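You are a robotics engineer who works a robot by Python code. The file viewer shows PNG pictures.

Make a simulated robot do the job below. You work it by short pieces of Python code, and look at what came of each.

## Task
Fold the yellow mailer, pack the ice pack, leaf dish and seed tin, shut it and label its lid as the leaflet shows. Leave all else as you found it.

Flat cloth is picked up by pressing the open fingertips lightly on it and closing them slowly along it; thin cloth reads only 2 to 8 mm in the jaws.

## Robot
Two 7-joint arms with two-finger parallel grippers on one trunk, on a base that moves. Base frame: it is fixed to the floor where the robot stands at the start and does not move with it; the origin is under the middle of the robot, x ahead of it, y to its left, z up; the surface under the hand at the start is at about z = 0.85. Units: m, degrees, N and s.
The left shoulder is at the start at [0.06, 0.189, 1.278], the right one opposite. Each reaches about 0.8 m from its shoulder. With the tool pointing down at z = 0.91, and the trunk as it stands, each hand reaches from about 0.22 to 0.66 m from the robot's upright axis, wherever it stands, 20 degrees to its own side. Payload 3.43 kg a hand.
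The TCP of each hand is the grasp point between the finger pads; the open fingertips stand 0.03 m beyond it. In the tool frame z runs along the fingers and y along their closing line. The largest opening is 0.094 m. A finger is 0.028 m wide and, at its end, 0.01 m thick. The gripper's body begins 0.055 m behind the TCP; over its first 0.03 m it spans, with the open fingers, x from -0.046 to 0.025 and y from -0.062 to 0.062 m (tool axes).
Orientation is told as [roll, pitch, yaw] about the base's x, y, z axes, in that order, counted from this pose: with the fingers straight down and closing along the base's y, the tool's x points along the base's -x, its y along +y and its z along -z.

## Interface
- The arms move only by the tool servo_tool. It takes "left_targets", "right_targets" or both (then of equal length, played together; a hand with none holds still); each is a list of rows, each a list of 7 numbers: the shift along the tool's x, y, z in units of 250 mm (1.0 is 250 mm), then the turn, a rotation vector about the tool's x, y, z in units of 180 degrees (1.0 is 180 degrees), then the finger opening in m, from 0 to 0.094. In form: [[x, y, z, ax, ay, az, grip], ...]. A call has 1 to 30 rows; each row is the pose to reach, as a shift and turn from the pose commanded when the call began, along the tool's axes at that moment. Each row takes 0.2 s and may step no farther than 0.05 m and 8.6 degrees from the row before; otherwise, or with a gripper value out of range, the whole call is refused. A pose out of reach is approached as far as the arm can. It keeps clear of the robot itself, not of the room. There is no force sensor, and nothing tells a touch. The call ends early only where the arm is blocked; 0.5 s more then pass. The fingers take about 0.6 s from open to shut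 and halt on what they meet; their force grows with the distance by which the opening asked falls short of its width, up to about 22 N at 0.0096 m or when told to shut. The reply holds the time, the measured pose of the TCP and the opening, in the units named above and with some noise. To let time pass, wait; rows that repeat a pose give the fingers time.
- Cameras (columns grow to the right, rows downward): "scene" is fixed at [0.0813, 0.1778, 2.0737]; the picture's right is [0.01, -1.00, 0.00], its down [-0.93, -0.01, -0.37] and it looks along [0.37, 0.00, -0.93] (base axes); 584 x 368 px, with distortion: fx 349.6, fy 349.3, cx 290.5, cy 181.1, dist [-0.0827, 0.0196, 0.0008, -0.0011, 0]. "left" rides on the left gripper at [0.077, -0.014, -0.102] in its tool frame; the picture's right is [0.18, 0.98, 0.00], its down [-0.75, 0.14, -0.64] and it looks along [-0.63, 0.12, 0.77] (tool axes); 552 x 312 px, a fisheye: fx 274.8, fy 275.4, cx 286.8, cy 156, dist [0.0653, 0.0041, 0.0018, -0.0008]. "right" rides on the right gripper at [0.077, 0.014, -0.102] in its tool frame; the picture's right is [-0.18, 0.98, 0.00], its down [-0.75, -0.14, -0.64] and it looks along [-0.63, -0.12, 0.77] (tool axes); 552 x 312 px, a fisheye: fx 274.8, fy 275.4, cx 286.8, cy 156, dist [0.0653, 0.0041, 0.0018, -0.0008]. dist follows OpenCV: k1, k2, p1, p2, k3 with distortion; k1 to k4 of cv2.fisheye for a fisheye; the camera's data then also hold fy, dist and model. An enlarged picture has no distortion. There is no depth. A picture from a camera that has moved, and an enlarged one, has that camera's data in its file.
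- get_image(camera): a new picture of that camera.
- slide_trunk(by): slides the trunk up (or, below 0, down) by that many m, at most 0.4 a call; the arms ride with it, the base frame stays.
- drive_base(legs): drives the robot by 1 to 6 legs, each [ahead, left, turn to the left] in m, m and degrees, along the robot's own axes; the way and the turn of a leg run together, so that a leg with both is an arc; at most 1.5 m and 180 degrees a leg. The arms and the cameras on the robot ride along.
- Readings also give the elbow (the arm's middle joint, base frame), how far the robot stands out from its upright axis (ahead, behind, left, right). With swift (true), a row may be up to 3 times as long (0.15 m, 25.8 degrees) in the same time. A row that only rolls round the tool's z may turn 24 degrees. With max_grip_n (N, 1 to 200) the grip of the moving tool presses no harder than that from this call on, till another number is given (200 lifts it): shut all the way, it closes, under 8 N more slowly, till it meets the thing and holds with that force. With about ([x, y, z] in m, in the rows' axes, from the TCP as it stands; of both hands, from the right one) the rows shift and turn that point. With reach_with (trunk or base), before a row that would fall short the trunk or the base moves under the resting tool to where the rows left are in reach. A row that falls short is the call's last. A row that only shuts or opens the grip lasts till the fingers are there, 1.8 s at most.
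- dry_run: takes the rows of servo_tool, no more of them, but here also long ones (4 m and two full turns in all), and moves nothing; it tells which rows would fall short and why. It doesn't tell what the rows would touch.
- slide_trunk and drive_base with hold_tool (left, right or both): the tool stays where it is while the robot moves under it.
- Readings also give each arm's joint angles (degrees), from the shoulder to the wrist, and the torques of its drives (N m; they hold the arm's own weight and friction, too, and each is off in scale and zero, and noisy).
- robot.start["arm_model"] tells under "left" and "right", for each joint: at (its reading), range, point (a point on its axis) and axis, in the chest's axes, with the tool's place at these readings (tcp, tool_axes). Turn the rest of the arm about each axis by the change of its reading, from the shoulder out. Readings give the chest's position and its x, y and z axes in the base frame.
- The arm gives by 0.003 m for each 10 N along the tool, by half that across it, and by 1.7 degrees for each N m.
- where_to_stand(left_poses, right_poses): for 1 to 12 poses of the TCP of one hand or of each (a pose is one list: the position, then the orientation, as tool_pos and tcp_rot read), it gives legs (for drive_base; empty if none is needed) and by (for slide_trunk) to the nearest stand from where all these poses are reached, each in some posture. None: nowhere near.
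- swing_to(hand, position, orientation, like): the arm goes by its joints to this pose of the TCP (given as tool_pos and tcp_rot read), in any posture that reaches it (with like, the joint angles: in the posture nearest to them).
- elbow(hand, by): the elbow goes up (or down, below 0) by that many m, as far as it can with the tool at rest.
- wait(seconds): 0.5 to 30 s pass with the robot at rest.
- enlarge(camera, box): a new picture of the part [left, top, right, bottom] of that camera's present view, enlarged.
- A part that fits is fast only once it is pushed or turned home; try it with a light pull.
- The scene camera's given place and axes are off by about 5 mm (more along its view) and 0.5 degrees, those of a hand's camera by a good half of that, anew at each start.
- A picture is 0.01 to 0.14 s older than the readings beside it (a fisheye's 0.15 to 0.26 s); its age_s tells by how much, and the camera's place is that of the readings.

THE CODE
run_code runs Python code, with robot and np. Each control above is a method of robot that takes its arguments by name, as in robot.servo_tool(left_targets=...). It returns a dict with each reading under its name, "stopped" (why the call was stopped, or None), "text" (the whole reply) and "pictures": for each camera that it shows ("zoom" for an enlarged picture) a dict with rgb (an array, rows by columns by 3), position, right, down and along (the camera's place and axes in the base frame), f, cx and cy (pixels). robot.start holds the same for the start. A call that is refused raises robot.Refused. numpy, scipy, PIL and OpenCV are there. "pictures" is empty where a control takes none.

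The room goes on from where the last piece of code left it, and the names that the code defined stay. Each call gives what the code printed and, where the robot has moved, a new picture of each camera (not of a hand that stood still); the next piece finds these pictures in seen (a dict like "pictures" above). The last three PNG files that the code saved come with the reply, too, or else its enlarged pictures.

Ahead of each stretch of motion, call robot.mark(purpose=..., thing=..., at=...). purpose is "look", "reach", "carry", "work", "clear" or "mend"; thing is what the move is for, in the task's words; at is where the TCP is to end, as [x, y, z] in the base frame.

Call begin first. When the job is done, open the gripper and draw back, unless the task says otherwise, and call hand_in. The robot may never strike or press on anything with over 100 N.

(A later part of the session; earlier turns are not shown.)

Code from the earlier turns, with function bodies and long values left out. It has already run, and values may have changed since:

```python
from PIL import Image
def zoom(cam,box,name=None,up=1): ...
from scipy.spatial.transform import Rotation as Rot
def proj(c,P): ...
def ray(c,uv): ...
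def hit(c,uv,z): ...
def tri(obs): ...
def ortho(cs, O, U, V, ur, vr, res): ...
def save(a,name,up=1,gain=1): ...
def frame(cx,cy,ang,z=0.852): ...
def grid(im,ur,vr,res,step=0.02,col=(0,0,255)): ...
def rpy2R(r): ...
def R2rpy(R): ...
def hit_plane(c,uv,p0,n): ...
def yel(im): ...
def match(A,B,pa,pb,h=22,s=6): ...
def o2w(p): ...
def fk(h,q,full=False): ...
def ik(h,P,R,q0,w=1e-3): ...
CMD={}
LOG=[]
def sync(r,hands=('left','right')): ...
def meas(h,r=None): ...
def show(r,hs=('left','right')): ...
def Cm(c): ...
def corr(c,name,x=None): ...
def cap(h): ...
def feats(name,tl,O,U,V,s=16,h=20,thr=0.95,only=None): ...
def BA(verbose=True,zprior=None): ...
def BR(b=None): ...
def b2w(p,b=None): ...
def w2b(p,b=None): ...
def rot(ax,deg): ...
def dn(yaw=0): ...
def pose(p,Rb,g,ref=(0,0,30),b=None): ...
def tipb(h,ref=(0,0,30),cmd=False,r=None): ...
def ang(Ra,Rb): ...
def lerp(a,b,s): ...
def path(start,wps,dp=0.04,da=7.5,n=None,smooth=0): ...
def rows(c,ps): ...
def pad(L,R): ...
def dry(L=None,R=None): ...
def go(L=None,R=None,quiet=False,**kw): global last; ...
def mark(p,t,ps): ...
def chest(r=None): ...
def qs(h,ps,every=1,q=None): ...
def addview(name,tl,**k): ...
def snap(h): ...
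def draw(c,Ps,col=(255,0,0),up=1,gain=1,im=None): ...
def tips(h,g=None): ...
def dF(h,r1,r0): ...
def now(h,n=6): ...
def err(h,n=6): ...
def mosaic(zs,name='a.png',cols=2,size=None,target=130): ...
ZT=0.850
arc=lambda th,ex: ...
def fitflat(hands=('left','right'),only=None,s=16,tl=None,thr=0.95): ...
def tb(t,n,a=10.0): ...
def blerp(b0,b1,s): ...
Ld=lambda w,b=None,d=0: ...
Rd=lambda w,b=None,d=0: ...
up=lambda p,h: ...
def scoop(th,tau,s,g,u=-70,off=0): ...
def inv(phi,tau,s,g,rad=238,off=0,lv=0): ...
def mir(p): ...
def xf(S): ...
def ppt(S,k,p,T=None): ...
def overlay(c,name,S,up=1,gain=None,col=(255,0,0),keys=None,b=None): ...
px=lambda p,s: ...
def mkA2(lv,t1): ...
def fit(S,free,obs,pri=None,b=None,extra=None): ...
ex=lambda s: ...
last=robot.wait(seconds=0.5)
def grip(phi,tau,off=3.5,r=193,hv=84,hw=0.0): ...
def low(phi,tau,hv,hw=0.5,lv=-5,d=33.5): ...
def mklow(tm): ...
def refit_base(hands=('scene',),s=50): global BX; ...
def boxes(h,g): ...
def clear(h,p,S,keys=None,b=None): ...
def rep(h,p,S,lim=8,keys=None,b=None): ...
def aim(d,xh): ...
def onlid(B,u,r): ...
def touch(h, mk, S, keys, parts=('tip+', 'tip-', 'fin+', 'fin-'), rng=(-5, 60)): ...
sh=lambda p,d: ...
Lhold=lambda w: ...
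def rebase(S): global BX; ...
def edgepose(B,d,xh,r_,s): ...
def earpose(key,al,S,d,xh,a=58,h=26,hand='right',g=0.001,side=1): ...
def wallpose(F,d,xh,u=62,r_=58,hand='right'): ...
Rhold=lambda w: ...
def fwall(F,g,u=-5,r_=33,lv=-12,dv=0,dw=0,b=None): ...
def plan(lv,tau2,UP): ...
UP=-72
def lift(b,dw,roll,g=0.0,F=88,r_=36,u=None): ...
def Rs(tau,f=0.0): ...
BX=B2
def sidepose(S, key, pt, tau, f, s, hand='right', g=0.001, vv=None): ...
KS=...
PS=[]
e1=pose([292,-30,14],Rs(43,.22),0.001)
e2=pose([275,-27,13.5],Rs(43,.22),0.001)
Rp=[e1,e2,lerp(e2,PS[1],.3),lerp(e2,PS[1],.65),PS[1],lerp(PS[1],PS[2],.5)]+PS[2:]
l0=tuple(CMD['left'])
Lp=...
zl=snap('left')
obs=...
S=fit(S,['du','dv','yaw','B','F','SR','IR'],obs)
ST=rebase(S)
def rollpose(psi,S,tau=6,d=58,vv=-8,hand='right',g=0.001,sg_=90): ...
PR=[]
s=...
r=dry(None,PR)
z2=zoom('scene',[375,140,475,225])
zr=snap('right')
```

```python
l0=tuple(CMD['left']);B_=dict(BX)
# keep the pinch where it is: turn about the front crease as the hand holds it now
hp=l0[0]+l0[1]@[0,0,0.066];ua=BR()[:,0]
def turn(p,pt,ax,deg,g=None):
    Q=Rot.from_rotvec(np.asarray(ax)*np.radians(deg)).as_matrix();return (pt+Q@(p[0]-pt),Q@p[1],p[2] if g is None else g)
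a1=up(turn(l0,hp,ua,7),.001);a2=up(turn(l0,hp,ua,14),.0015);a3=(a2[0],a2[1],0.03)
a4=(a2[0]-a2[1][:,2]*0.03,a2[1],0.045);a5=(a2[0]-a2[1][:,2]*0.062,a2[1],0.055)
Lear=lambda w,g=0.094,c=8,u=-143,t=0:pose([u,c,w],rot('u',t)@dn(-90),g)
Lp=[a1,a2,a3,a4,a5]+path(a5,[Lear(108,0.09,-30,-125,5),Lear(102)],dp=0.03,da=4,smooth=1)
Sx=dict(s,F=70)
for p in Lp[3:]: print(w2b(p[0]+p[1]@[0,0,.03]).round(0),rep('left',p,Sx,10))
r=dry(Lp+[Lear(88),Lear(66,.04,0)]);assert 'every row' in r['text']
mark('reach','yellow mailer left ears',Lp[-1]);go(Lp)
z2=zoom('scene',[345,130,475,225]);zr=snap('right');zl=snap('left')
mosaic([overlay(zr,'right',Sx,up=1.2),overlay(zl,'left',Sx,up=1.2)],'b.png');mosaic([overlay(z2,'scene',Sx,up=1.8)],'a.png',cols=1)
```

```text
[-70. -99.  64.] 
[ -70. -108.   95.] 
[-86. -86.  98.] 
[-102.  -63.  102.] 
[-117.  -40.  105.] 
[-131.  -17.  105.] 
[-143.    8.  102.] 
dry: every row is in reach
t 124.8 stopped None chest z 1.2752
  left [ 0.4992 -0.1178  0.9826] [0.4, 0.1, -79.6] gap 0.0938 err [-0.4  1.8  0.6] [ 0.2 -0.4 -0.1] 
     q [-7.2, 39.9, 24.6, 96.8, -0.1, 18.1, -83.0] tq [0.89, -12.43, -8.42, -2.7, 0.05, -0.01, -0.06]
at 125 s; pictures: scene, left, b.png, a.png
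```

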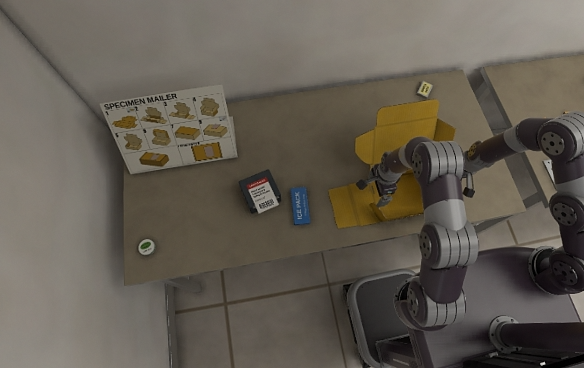

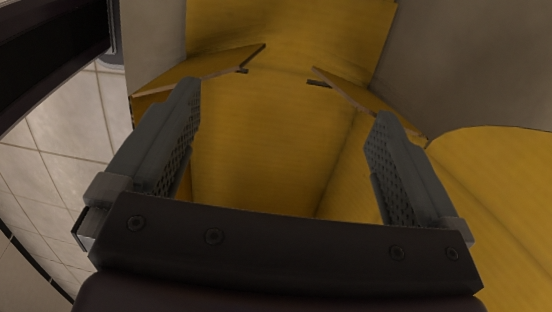

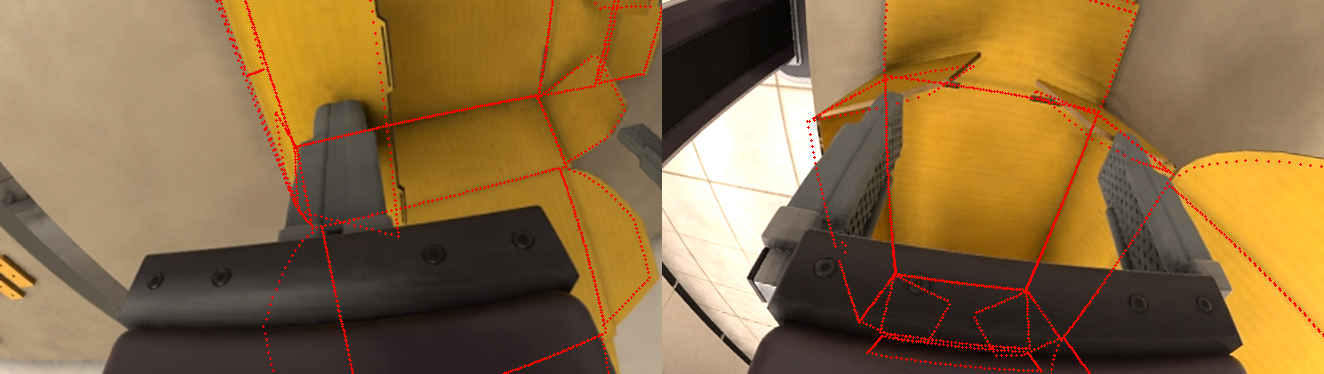

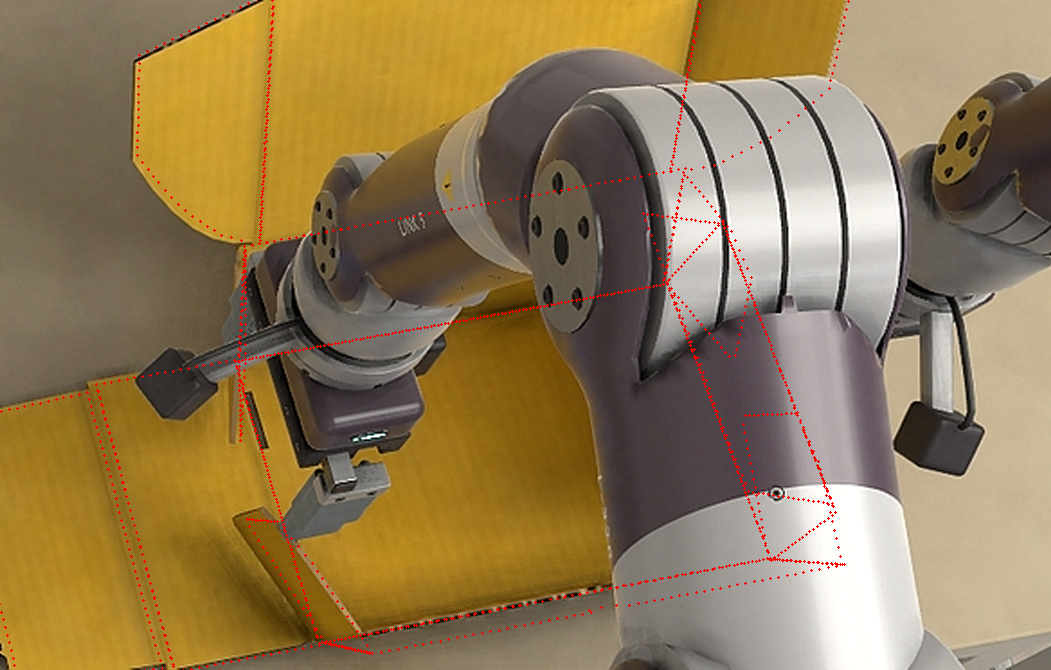

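```python
obs=[(z2,'scene',px(p,1.8),k,q_) for p,k,q_ in(((237,516),'eFL',(-198.5,-88.5,1)),((263,511),'eFL',(-198.5,-139.6,1)),((361,634),'F',(-122,-157,1)),((233,441),'eBL',(-198.5,88.5,1)),((134,60),'wL',(-181.5,286,1)),((133,155),'wL',(-181.5,227,1)),((88,381),'SL',(-202,82,2)),((265,448),'base',(-118.5,26.3,2)))]
obs+=[(zl,'left',p,k,q_) for p,k,q_ in(((264,45),'eFL',(-198.5,-88.5,1)),((241,68),'eFL',(-198.5,-139.6,1)),((315,67),'eBL',(-198.5,88.5,1)),((329,84),'eBL',(-198.5,139.6,1)),((428,141),'B',(-122,158,1)),((131,97),'F',(-122,-157,1)),((397,3),'SL',(-202,82,2)))]
S=fit(dict(Sx,F=77),['du','dv','yaw','B','F','eBL','eFL'],obs);ST=rebase(S)
for k,p in(('eBL',(-174,152)),('eBL',(-198.5,139.6)),('eFL',(-174,-152)),('eFL',(-198.5,-139.6))): print(k,ppt(ST,k,p).round(1),ppt(dict(ST,B=90,F=90),k,p).round(1))
print(tipb('left'),tipb('left',cmd=True),tipb('right'))
```

```text
{'du': -5.2, 'dv': 2.0, 'yaw': 0.2, 'B': 63.9, 'F': 75.8, 'eBL': 70.0, 'eFL': 67.0} res [ 2.1  1.7  1.5  4.4  5.4  5.9  1.5  1.7  2.2  1.1  3.1 18.1  1.3  0.8  1.9]
eBL [[-139.5   67.9   86.5]] [[-139.5   31.7   72. ]]
eBL [[-147.8   41.8   85.5]] [[-147.8    8.6   59.6]]
eFL [[-142.   -51.5   81.7]] [[-142.   -32.7   72. ]]
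eFL [[-151.6  -26.6   75.2]] [[-151.6  -10.1   59.6]]
[-139.9262    6.646   102.6008] [-138.0694    6.5176  102.    ] [ 83.0123  -8.2363 124.3178]
at 125 s; pictures: none, as the robot has not moved
```

```python
def earpress(B,F,dw=-1.0):
    s=dict(ST,B=B,F=F);pb=ppt(s,'eBL',(-178.5,149.8))[0];pf=ppt(s,'eFL',(-180.5,-148.8))[0]
    d=pb-pf;g=min(94,np.hypot(d[1],d[2])-13);t=np.degrees(np.arctan2(d[2],d[1]));c=(pb+pf)/2
    return pose([-143,c[1],c[2]+dw],rot('u',t)@dn(-90),g/1000),(c.round(1),round(g,1),round(t,1))
E0,i=earpress(ST['B'],ST['F'],0);print(i)
E0=(E0[0],E0[1],0.094)
seq=[]
for s_ in np.linspace(0.12,1,9):
    p,i=earpress(ST['B']+(89-ST['B'])*s_,ST['F']+(89-ST['F'])*s_,-1.5);seq.append(p);print(i)
gs=[0.094]+[p[2] for p in seq]
Lp=[up(E0,0.006),up(E0,0.0),up(E0,-0.0015)]+[(p[0],p[1],g) for p,g in zip(seq,gs)]+[seq[-1]]
r=dry(Lp);assert 'every row' in r['text']
mark('work','yellow mailer left ears',Lp[-1]);go(Lp)
z2=zoom('scene',[345,130,475,225]);zr=snap('right');zl=snap('left')
Sx=dict(ST,B=88,F=88)
mosaic([overlay(zr,'right',Sx,up=1.2),overlay(zl,'left',Sx,up=1.2)],'b.png');mosaic([overlay(z2,'scene',Sx,up=1.4)],'a.png',cols=1)
```

```text
(array([-142.8,    9.1,   83.2]), 94, np.float64(3.3))
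(array([-142.8,    8. ,   82.2]), np.float64(88.7), np.float64(3.5))
(array([-142.8,    6.9,   81.1]), np.float64(82.7), np.float64(3.7))
(array([-142.8,    5.9,   79.9]), np.float64(76.8), np.float64(3.7))
(array([-142.8,    4.9,   78.6]), np.float64(70.9), np.float64(3.6))
(array([-142.8,    3.9,   77.1]), np.float64(65.2), np.float64(3.4))
(array([-142.8,    3. ,   75.6]), np.float64(59.6), np.float64(3.1))
(array([-142.8,    2.1,   73.9]), np.float64(54.1), np.float64(2.6))
(array([-142.8,    1.2,   72.1]), np.float64(48.7), np.float64(2.0))
(array([-142.8,    0.4,   70.2]), np.float64(43.5), np.float64(1.0))
dry: every row is in reach
t 127.7 stopped None chest z 1.2744
  left [ 0.492  -0.1128  0.9506] [1.3, -0.1, -79.3] gap 0.0427 err [-0.2  3.1  1.9] [-0.  -0.3  0. ] 
     q [-6.4, 43.5, 26.6, 95.4, -0.1, 13.0, -83.6] tq [-0.7, -9.37, -4.85, -0.7, 0.1, -0.01, 0.09]
at 128 s; pictures: scene, left, b.png, a.png
```

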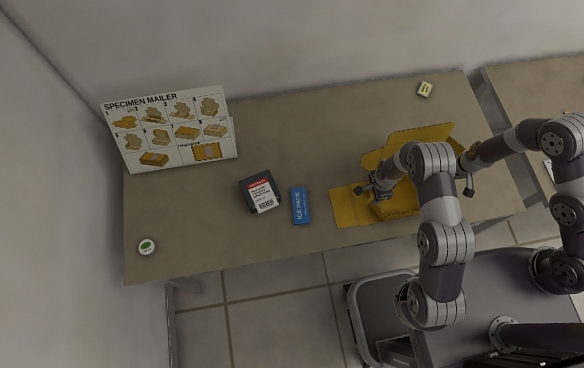

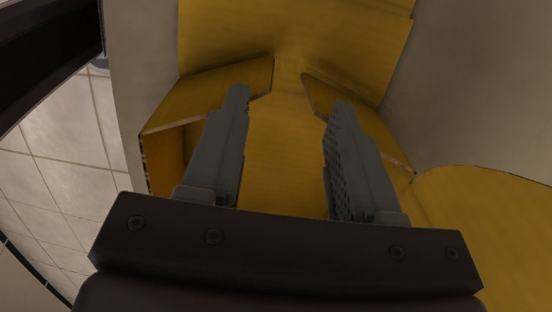

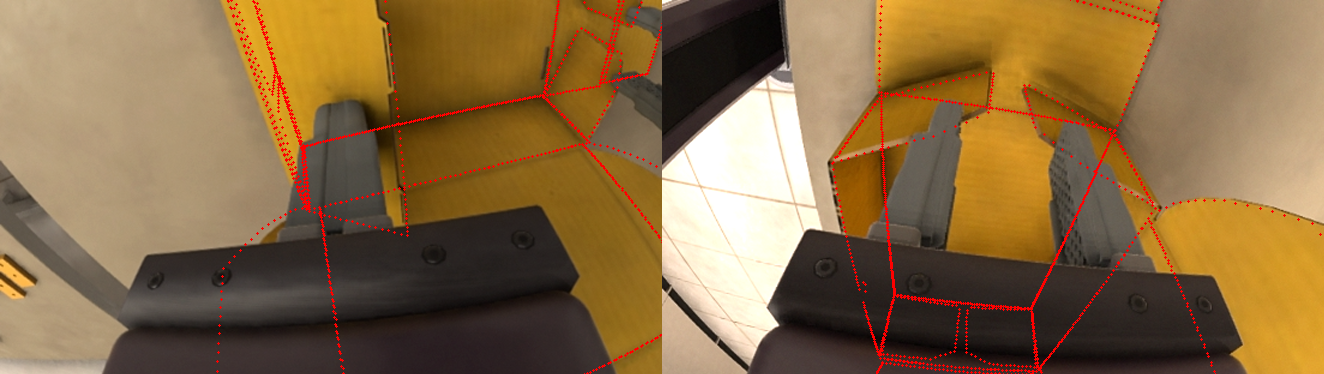

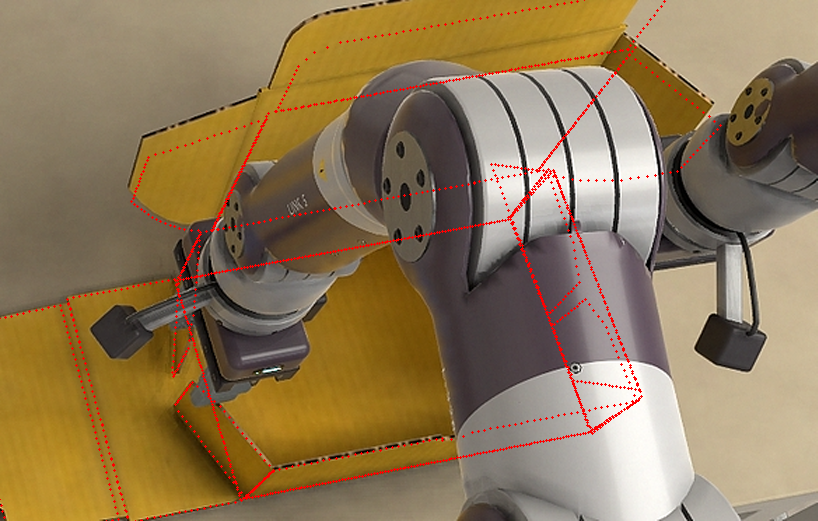

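```python
ST.update(B=87,F=88)
def rollgrip(psi,uo,d=56,vv=-4,sg=1,dw=0):
    n_='R' if sg>0 else 'L';s=dict(ST);s['S'+n_]=90;s['s'+n_]=psi/2;s['I'+n_]=psi/2
    C=ppt(s,'I'+n_,(sg*(208+d),vv,0))[0];ui=abs(C[0]);g=uo-ui
    return pose([sg*(uo+ui)/2,vv,C[2]+dw],dn(0),g/1000),s
p1,_=rollpose(68,ST,tau=4,d=57);p2,_=rollpose(80,ST,tau=1,d=57,vv=-5)
print(w2b(p2[0]+p2[1]@[0,0,.03]))
pa,s=rollgrip(84,140,d=52,dw=1.5);print(w2b(pa[0]+pa[1]@[0,0,.03]),pa[2])
op=[lerp(p2,pa,x) for x in(.25,.5,.75,1)]
dnn=[rollgrip(psi,uo,d=d)[0] for psi,uo,d in((95,140,54),(107,139,55),(119,137,56),(131,135,57))]
seq=[p1,p2]+op+dnn;gs=[0.001]+[p[2] for p in seq]
Rp=[(p[0],p[1],g) for p,g in zip(seq,gs)]+[seq[-1]]
for p,psi in zip(seq,(68,80,81,82,83,84,95,107,119,131)):
    s=dict(ST,SR=90,sR=psi/2,IR=psi/2);print(psi,w2b(p[0]+p[1]@[0,0,.03]).round(0),round(p[2]*1000),rep('right',p,s,8))
r=dry(None,Rp);assert 'every row' in r['text']
mark('work','yellow mailer right inner wall',Rp[-1]);go(None,Rp)
zr=snap('right');z3=zoom('right',[150,0,430,200])
mosaic([overlay(zr,'right',s,up=1.2),z3],'b.png')
```

```text
[64.617 -5.    96.941]
[104.1873  -4.      91.3889] 0.0716253937340357
68 [ 70.  -8. 110.] 1 tip+/IR:0 tip-/IR:4
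80 [65. -5. 97.] 1 tip+/IR:-0 tip-/IR:2
81 [75. -5. 96.] 19 tip+/IR:0 tip-/IR:4
82 [84. -4. 94.] 36 tip+/IR:1 tip-/IR:6
83 [94. -4. 93.] 54 tip+/IR:0 tip-/IR:8 tip-/sR:8
84 [104.  -4.  91.] 72 tip+/IR:1
95 [103.  -4.  79.] 74 tip+/IR:0
107 [103.  -4.  67.] 73 tip+/IR:0
119 [103.  -4.  56.] 68 tip+/IR:0
131 [105.  -4.  45.] 60 tip+/IR:0 fin-/sR:7 fin-/SR:7
dry: every row is in reach
t 130.4 stopped None chest z 1.2738
  right [ 0.5349 -0.3599  0.9251] [0.3, 0.4, 10.6] gap 0.0605 err [0.7 0.4 0.3] [ 0.2  0.4 -0.1] 
     q [-12.8, 65.9, -6.7, 111.0, 2.7, 9.9, 10.1] tq [1.41, -15.2, -6.36, 0.21, -0.01, 0.0, -0.02]
at 130 s; pictures: scene, right, b.png
```

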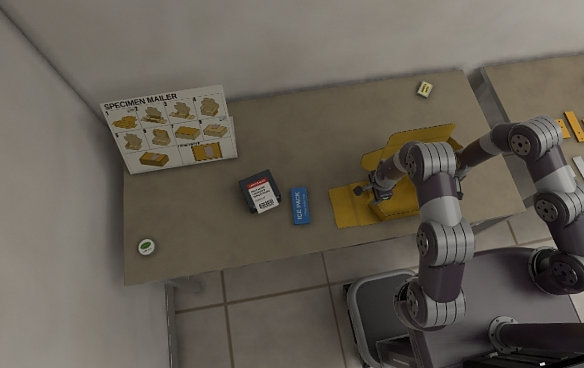

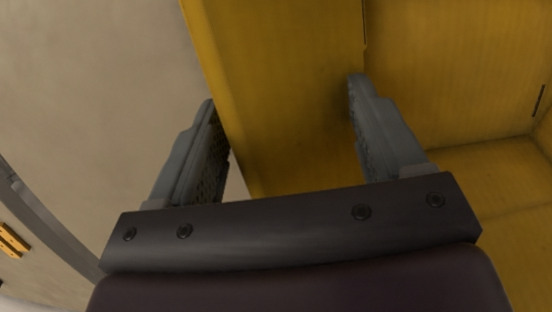

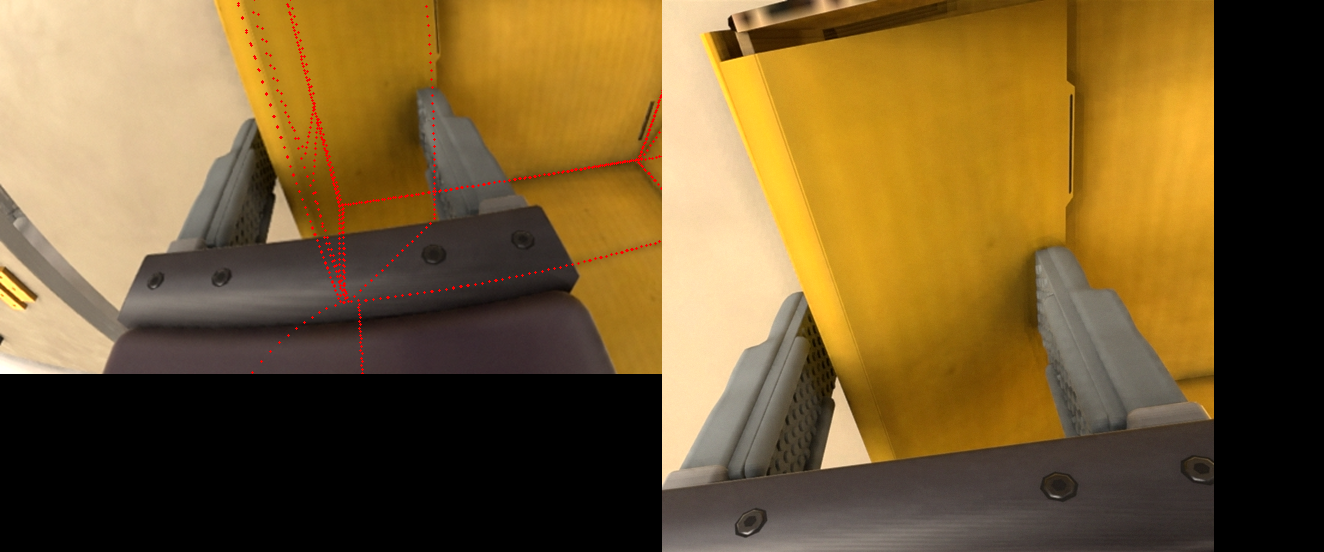

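```python
seq=[rollgrip(psi,uo,d=d)[0] for psi,uo,d in((141,133,57),(151,132,58),(160,131,58),(168,130,58),(175,129,58))]
seq+=[pose([121.5,-4,18],dn(0),0.0)]
gs=[CMD['right'][2]]+[p[2] for p in seq]
Rp=[(p[0],p[1],g) for p,g in zip(seq,gs)]+[seq[-1]]*2
for p in seq: print(w2b(p[0]+p[1]@[0,0,.03]).round(0),round(p[2]*1000))
r=dry(None,Rp);assert 'every row' in r['text']
mark('work','yellow mailer right inner wall',Rp[-1]);r=go(None,Rp);print(r['text'][-300:])
s=dict(ST,SR=90,sR=90,IR=90)
zr=snap('right');z3=zoom('right',[200,0,400,160])
mosaic([overlay(zr,'right',s,up=1.2),z3],'b.png')
```

```text
[107.  -4.  37.] 51
[111.  -4.  30.] 43
[114.  -4.  26.] 34
[117.  -4.  23.] 25
[120.  -4.  22.] 17
[122.  -4.  18.] 0
dry: every row is in reach
t 132.1 stopped None chest z 1.2749
  right [ 0.5384 -0.3723  0.9061] [1.1, 0.2, 10.7] gap 0.026 err [1.1 4.3 8.1] [1.  0.4 0. ] 
     q [-10.2, 68.8, -5.7, 108.8, 9.1, 8.1, 1.2] tq [2.64, -8.29, -3.22, 0.61, -0.4, -0.62, -0.05]
about the tool's z of: [160.0, -180.0]
trunk travel left (down, up): [-0.85, 0.14]
robot x, y, heading: [0.0918, -0.3346, 10.9]
stands out: [0.481, 0.23, 0.263, 0.263]
chest position: [0.0913, -0.3375, 1.2749]
chest axes: [[0.9824, 0.1868, 0.0004], [-0.1868, 0.9824, -0.0013], [-0.0007, 0.0012, 1.0]]
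at 132 s; pictures: scene, right, b.png
```

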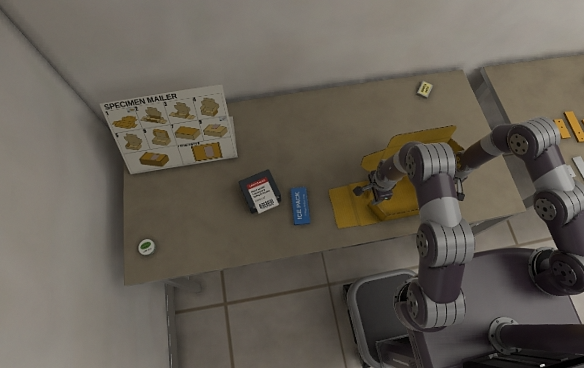

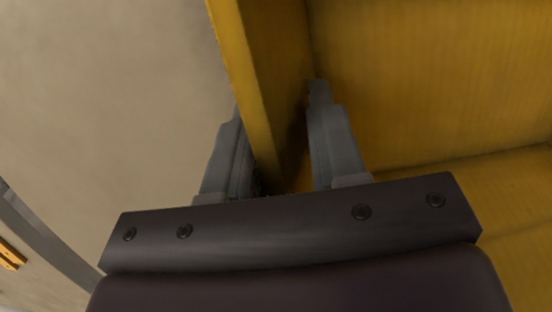

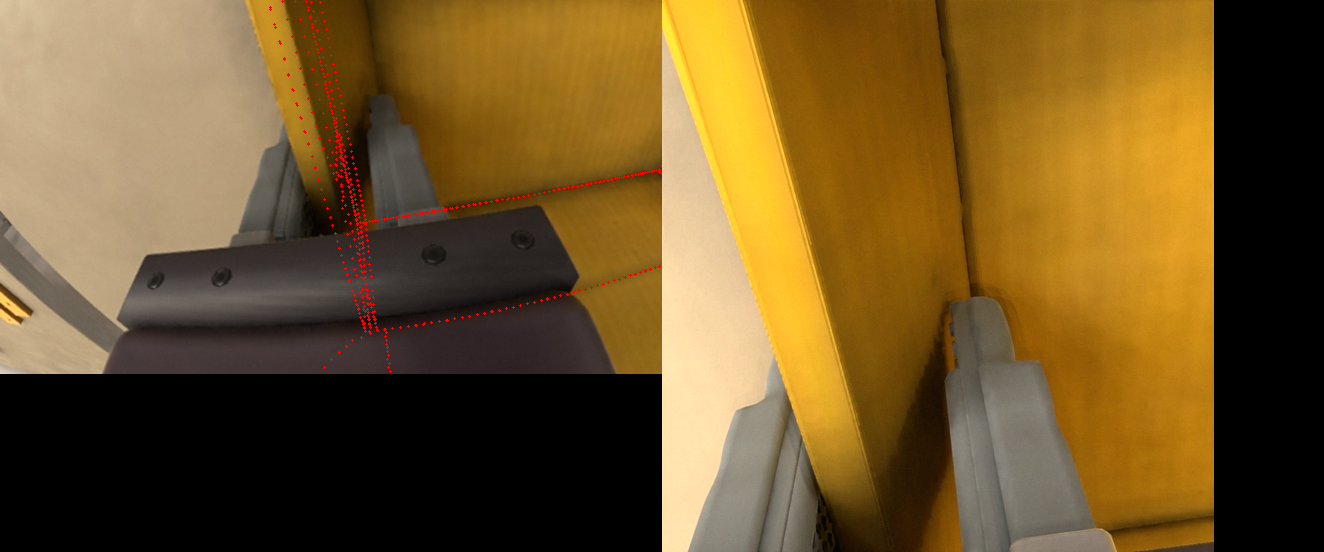

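```python
Rp=[pose([121.5,-4,w],dn(0),0.0) for w in(23,27,29.5,29.5)]
mark('work','yellow mailer right inner wall',Rp[-1]);r=go(None,Rp);print(r['text'])
zr=snap('right');z3=zoom('right',[200,0,400,160])
mosaic([overlay(zr,'right',s,up=1.2),z3],'b.png')
```

```text
t 133.4 stopped None chest z 1.274
  right [ 0.5392 -0.3763  0.9104] [1.3, 0.3, 10.7] gap 0.0217 err [1.9 0.3 0.9] [1.2 0.5 0. ] 
     q [-9.9, 67.6, -5.6, 109.6, 8.9, 8.4, 1.1] tq [0.07, -14.52, -5.92, 0.31, -0.19, 0.01, 0.06]
t: 133.4
left_tool_pos: [0.4919, -0.1132, 0.9514]
left_tcp_rot: [1.2, -0.2, -79.4]
left_finger_gap: 0.0428
left_joint angles: [-6.4, 43.6, 26.7, 95.4, -0.2, 12.9, -83.5]
left_joint torques: [-0.31, -10.41, -6.37, -1.43, 0.02, -0.01, 0.05]
left_elbow: [0.3863, -0.1212, 1.4105]
right_tool_pos: [0.5392, -0.3763, 0.9104]
right_tcp_rot: [1.3, 0.3, 10.7]
right_finger_gap: 0.0217
right_joint angles: [-9.9, 67.6, -5.6, 109.6, 8.9, 8.4, 1.1]
right_joint torques: [0.07, -14.52, -5.92, 0.31, -0.19, 0.01, 0.06]
right_elbow: [0.4728, -0.4035, 1.3791]
right joints allow a turn about the tool's z of: [160.0, -180.0]
trunk travel left (down, up): [-0.85, 0.14]
robot x, y, heading: [0.0919, -0.3347, 10.9]
stands out: [0.482, 0.23, 0.261, 0.265]
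chest position: [0.0944, -0.3385, 1.274]
chest axes: [[0.9824, 0.1866, -0.0015], [-0.1866, 0.9824, 0.0002], [0.0015, 0.0001, 1.0]]
at 133 s; pictures: scene, right, b.png
```

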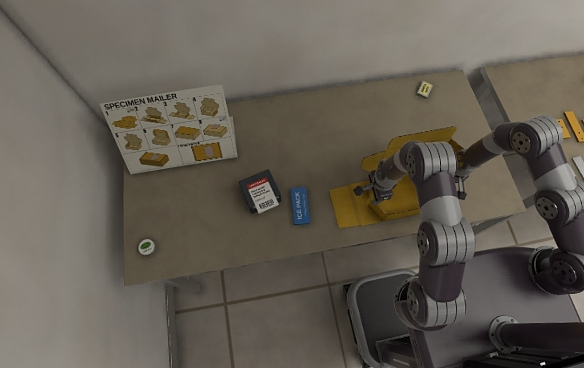

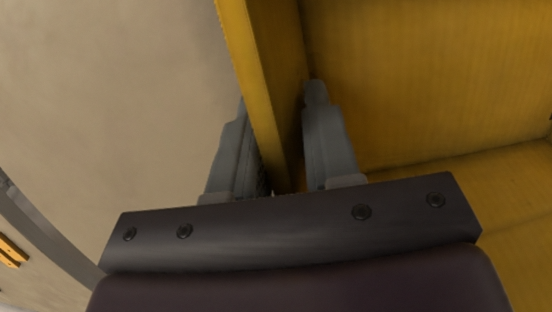

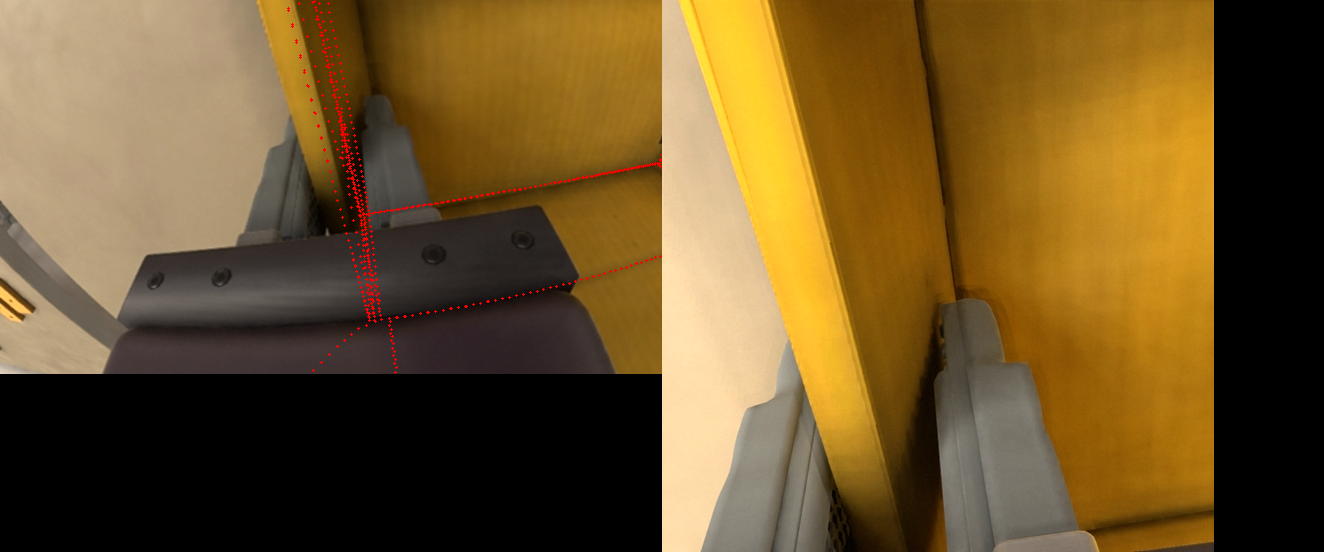

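```python
c=corr(z3,'right')
for nm,pts_,w in(('outer top',[(20,0),(170,500)],79),('inner top',[(103,0),(232,500)],78),('bottom',[(256,0),(295,280)],3)):
    print(nm,[w2b(hit(c,p,ZT+w/1000)).round(1) for p in pts_])
c=corr(zr,'right');print('back crease',[w2b(hit(c,px(p,1.2),ZT+.002)).round(1) for p in((441,208),(655,165))])
print(tipb('right'))
z4=zoom('right',[190,0,330,70]);z5=zoom('left',[170,120,330,230]);z6=zoom('scene',[425,165,475,215])
mosaic([z4,z5,z6],cols=3,size=460)
```

```text
outer top [array([130.5, -75.4,  79. ]), array([131.8,  -8.7,  79. ])]
inner top [array([122.6, -73.8,  78. ]), array([122.1,  -5.8,  78. ])]
bottom [array([104.4, -65.9,   3. ]), array([103.9,  -9.1,   3. ])]
back crease [array([68.3, 85.8,  2. ]), array([-119.1,   81.8,    2. ])]
[120.8827  -2.2313  30.4081]
at 133 s; pictures: a.png
```

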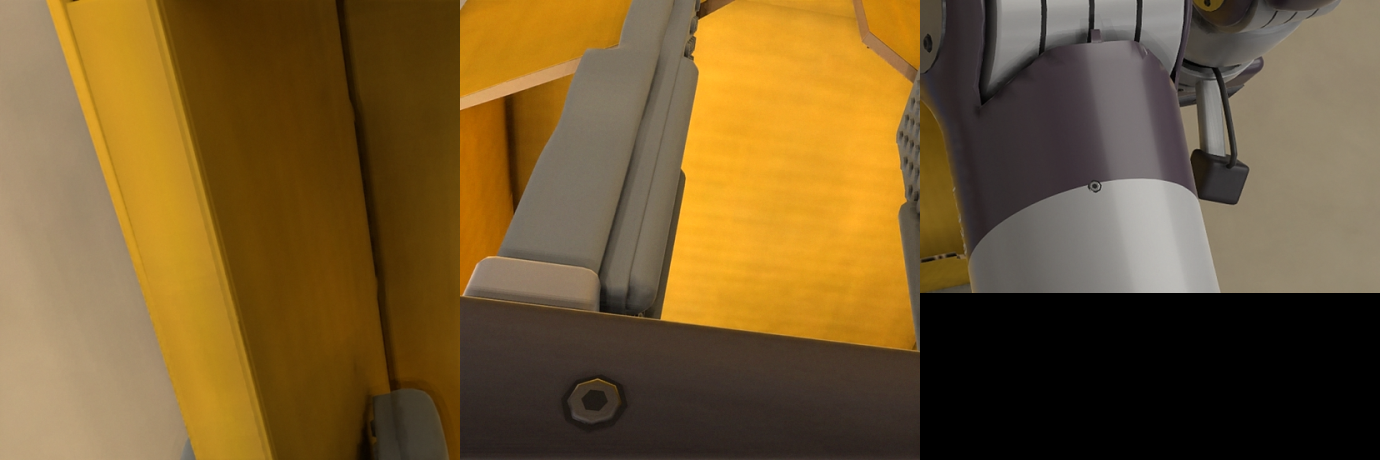

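```python
c0=tuple(CMD['right']);va=BR()[:,1];pv=b2w([126,-4,70])
Rp=[up(turn(c0,pv,va,a),h) for a,h in((1.5,.0005),(3,.001),(4,.0015),(4,.0015))]
mark('work','yellow mailer right inner wall',Rp[-1]);r=go(None,Rp)
z3=zoom('right',[200,0,400,160])
def wallmeas(z,hand='right'):
    mosaic([z],cols=1)
wallmeas(z3)
```

```text
t 134.3 stopped None chest z 1.274
  right [ 0.5392 -0.3774  0.9125] [3.9, 0.3, 10.5] gap 0.0167 err [ 2.  -1.5  1.2] [-0.2  0.3 -0.2] 
     q [-8.3, 66.1, -3.1, 109.2, 28.3, 8.4, -19.6] tq [-1.0, -16.13, -6.4, 0.8, 0.14, 0.43, -0.1]
at 134 s; pictures: scene, right, a.png
```

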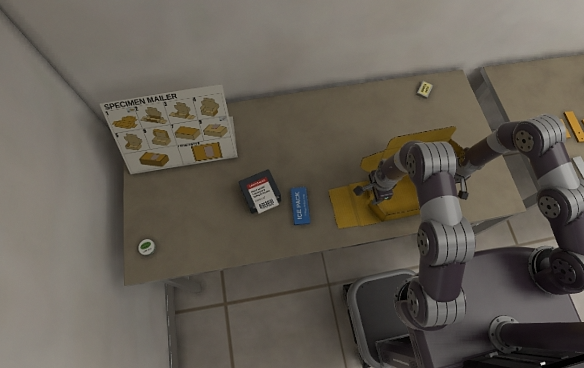

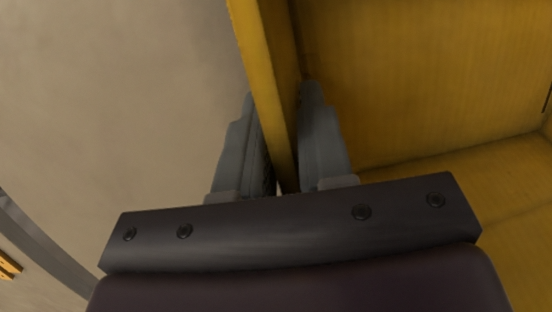

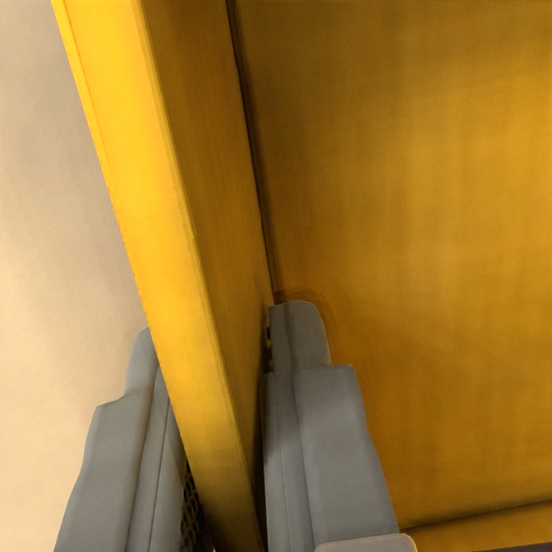

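```python
print(BX); print(ST)
print(tipb('left'),tipb('right'))
print(last['text'])
```

```text
{'c': array([ 0.5188, -0.2565]), 'a': 10.6605255281127}
{'B': 87, 'F': 88, 'wR': 43.33271731147046, 'du': 0, 'dv': 0, 'yaw': 0, 'lid': -0.24683050113948404, 'eBR': 90, 'eFR': 90, 'eBL': 69.99878761861952, 'eFL': 67.02100576894877, 'SR': 90, 'sR': 27.5, 'IR': 27.5}
[-145.5237    0.8212   71.8068] [120.6033  -2.4283  32.5699]
t: 134.3
left_tool_pos: [0.492, -0.1133, 0.9518]
left_tcp_rot: [1.2, -0.2, -79.4]
left_finger_gap: 0.043
left_joint angles: [-6.5, 43.6, 26.7, 95.5, -0.2, 12.9, -83.5]
left_joint torques: [-0.25, -10.11, -5.44, -1.07, 0.13, -0.14, 0.0]
left_elbow: [0.3874, -0.1229, 1.4106]
right_tool_pos: [0.5392, -0.3774, 0.9125]
right_tcp_rot: [3.9, 0.3, 10.5]
right_finger_gap: 0.0167
right_joint angles: [-8.3, 66.1, -3.1, 109.2, 28.3, 8.4, -19.6]
right_joint torques: [-1.0, -16.13, -6.4, 0.8, 0.14, 0.43, -0.1]
right_elbow: [0.4753, -0.4143, 1.3815]
right joints allow a turn about the tool's z of: [190.0, -160.0]
trunk travel left (down, up): [-0.85, 0.14]
robot x, y, heading: [0.0918, -0.3347, 10.9]
stands out: [0.482, 0.23, 0.261, 0.264]
chest position: [0.0948, -0.3386, 1.274]
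chest axes: [[0.9824, 0.1868, -0.0018], [-0.1868, 0.9824, 0.0003], [0.0018, 0.0, 1.0]]
at 134 s; pictures: none, as the robot has not moved
```

```python
cs=snap('scene');cl=snap('left');cr=snap('right')
save(cs['rgb'],'s.png',2);save(cl['rgb'],'l.png',2);save(cr['rgb'],'r.png',2)
```

```text
at 134 s; pictures: s.png, l.png, r.png
```

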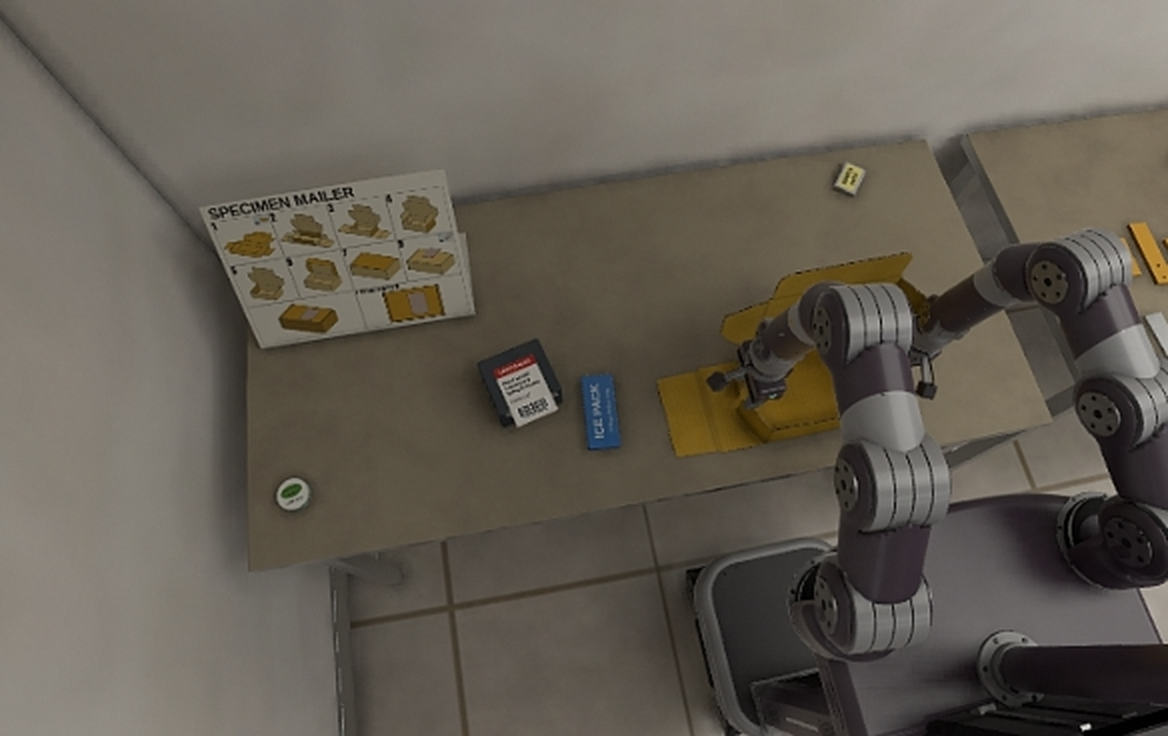

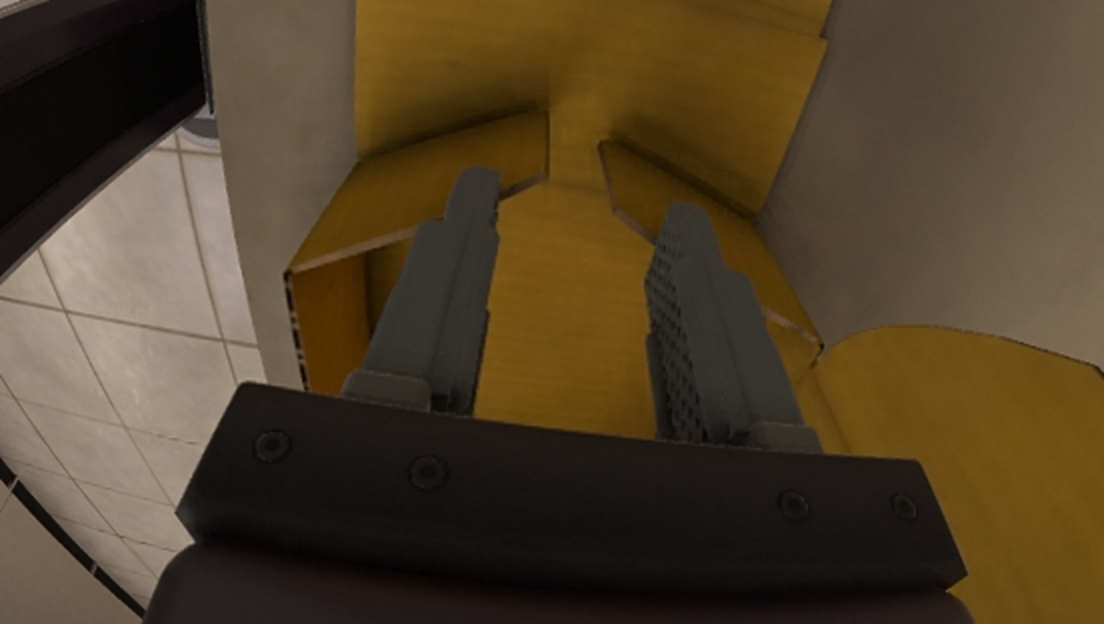

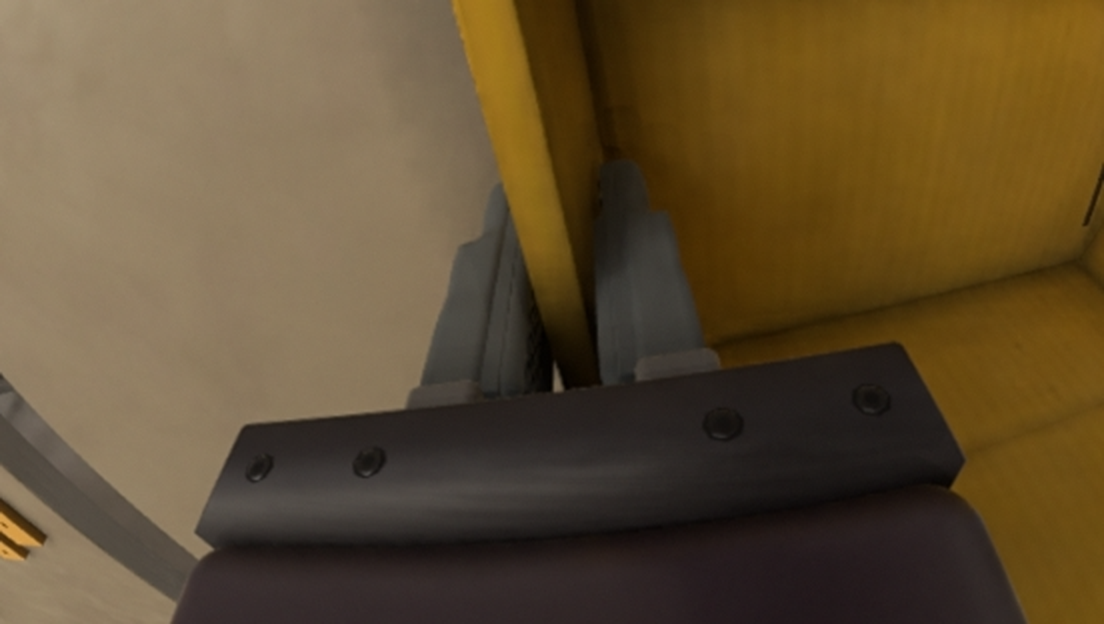

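```python
z=zoom('right',[250,0,360,100]); save(z['rgb'],'a.png',1,2.5)
```

```text
at 134 s; pictures: a.png
```

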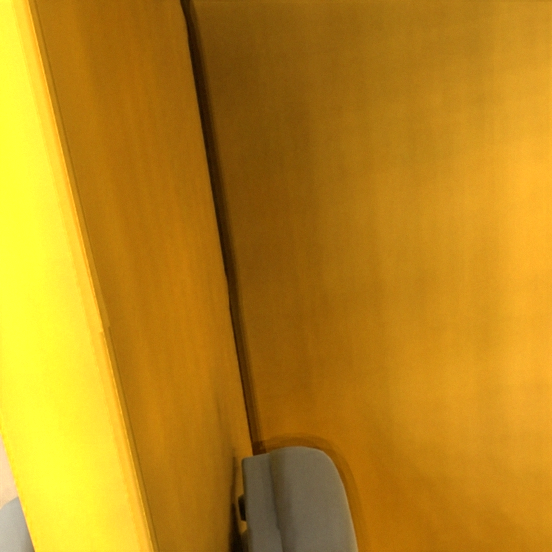

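```python
zc=corr(z,'right')
for nm,uv,w in [('foot',(183,10),2),('foot',(205,150),2),('foot',(226,285),2),('foot2',(232,310),2),('foot2',(249,450),2),('slot in edge',(195,10),2),('slot in edge',(215,150),2),('top in',(35,0),80),('top in',(152,550),80),('top out',(0,420),80),('top out',(35,550),80)]:
    print(nm,w2b(hit(zc,uv,ZT+w/1000)).round(1))
c2=corr(cr,'right')
for nm,uv,w in [('left slot end',px((1086,225),2),2),('left slot',px((1102,168),2),2),('back foot',px((720,345),2),2),('back foot L',px((1080,262),2),2),('top out',px((453,0),2),80),('top in',px((513,0),2),80)]:
    print(nm,w2b(hit(c2,uv,ZT+w/1000)).round(1))
print(w2b(c2['position']))
z2=zoom('right',[280,0,330,50]); z3=zoom('right',[500,60,552,140]);mosaic([z2,z3],'a.png')
```

```text
foot [108.7 -55.7   2. ]
foot [108.7 -41.3   2. ]
foot [108.7 -25.5   2. ]
foot2 [108.4 -22.3   2. ]
foot2 [109.1  -3.2   2. ]
slot in edge [107.4 -55.4   2. ]
slot in edge [107.5 -41.1   2. ]
top in [120.9 -67.9  80. ]
top in [121.2 -32.4  80. ]
top out [129.5 -44.5  80. ]
top out [129.7 -34.3  80. ]
left slot end [-118.4   61.1    2. ]
left slot [-115.6   30.3    2. ]
back foot [72.7 87.1  2. ]
back foot L [-125.4   84.3    2. ]
top out [129.8 -68.9  80. ]
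top in [121.4 -66.9  80. ]
[117.0236 -76.7225 163.6267]
at 134 s; pictures: a.png
```

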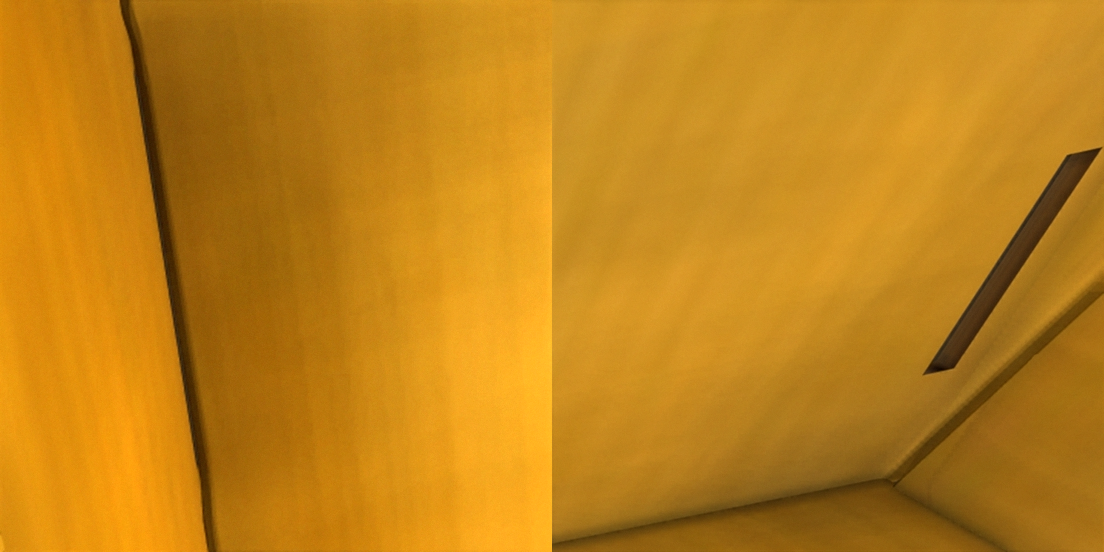

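```python
S=dict(ST,sR=86,IR=86)
Image.fromarray(overlay(cl,'left',S,2)).save('l.png');Image.fromarray(overlay(cr,'right',S,2)).save('r.png')
print(tipb('right',cmd=True),tipb('left',cmd=True),CMD['right'][2],CMD['left'][2])
for r in LOG[-8:]:
    print(r.get('t'),tipb('right',r=r).round(1),r['right_tcp_rot'],r['right_finger_gap'],dF('right',r,LOG[-8]).round(1))
```

```text
[118.6858  -4.      31.4126] [-143.        0.3868   68.731 ] 0.0 0.043528739257280465
119.2 [153.9  -7.9 128.8] [9.3, -5.4, 9.3] 0.0001 [0. 0. 0.]
120.6 [ 84.6  -9.  123.2] [7.1, -4.5, 10.0] 0.0001 [ 0.  -0.6  2.7]
124.8 [ 83.   -8.2 124.3] [7.1, -4.4, 9.9] 0.0001 [ 0.5 -0.4 -0.2]
127.7 [ 83.1  -8.6 122.6] [7.0, -4.4, 10.1] 0.0001 [-0.1 -0.3  0.6]
130.4 [104.5  -3.5  45.1] [0.3, 0.4, 10.6] 0.0605 [2.4 0.8 2.3]
132.1 [116.9  -2.2  26.1] [1.1, 0.2, 10.7] 0.026 [  6.6   3.2 -16.9]
133.4 [120.9  -2.2  30.4] [1.3, 0.3, 10.7] 0.0217 [0.4 0.3 0.6]
134.3 [120.6  -2.4  32.6] [3.9, 0.3, 10.5] 0.0167 [-1.3 -1.2  5.7]
at 134 s; pictures: l.png, r.png
```

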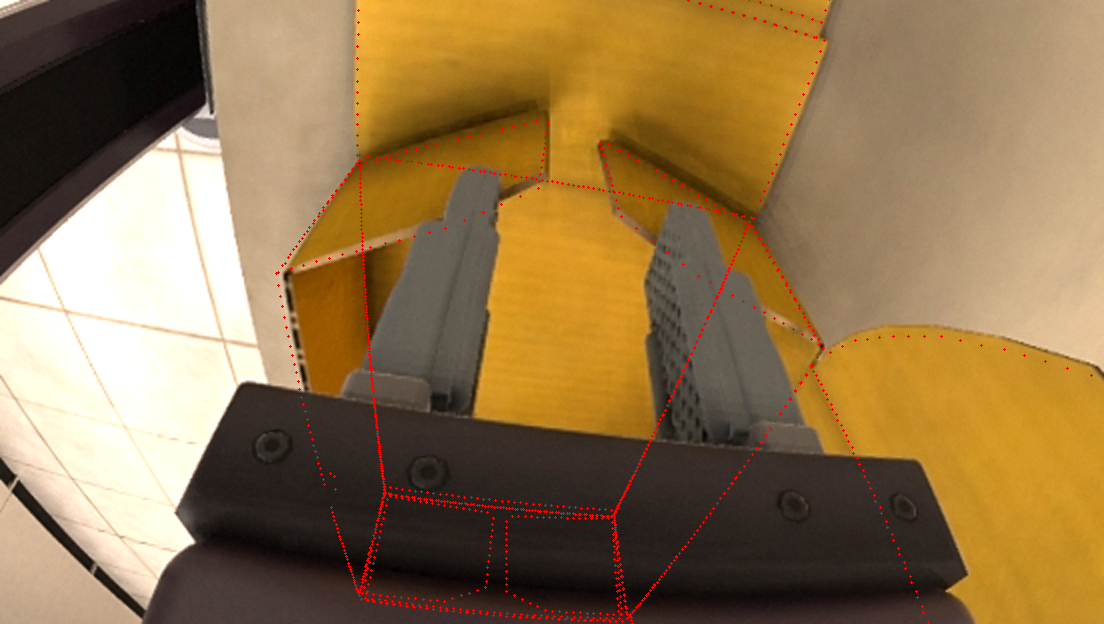

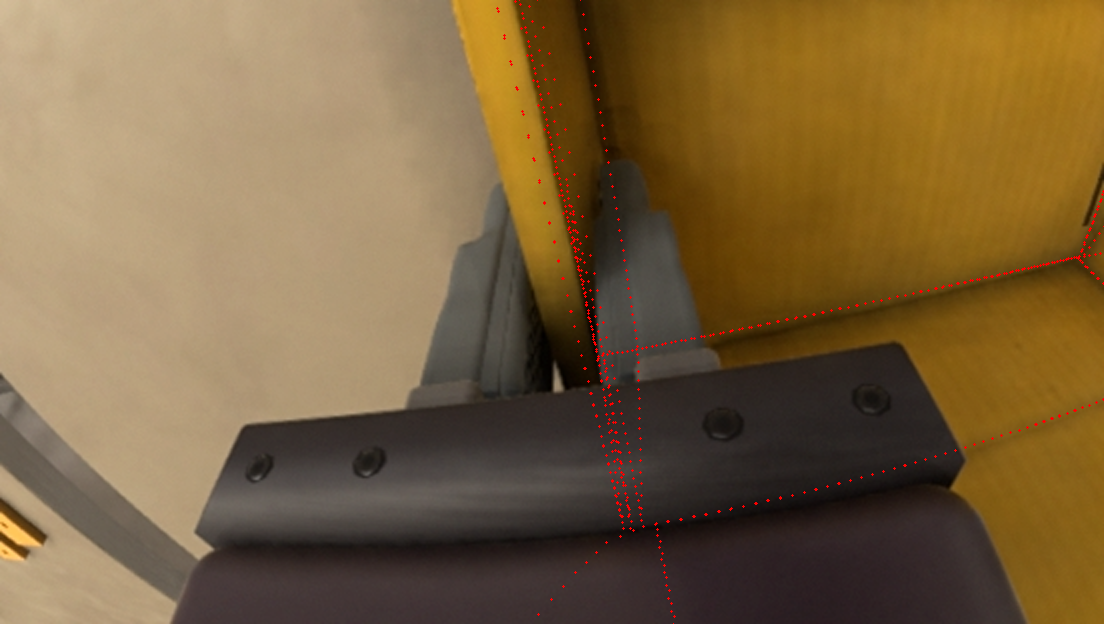

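```python
def wp(u,w,lean,g,v=-4,): return pose([u,v,w],rot('v',lean)@dn(0),g/1000)
print(rot('v',4)@np.array([0,0,1.]))   # which way the top leans
a=wp(121,28,1,27);b=wp(121.5,23,-5,27);c=wp(121.5,23,-5,0);d=wp(121.2,24,1,0)
print(rep('right',b,dict(ST,sR=86,IR=87),10))
Rr=[(CMD['right'][0],CMD['right'][1],0.027),a,b,b,c]
dry(R=Rr+[d])
```

```text
[0.0698 0.     0.9976]
tip+/IR:2 fin-/SR:3 fin-/sR:3 fin+/IR:4 car-/SR:5 car-/sR:5 fin-/eFR:6 fin-/eBR:6 tip-/SR:8 fin-/IR:9
dry: every row is in reach
at 134 s; pictures: scene
```

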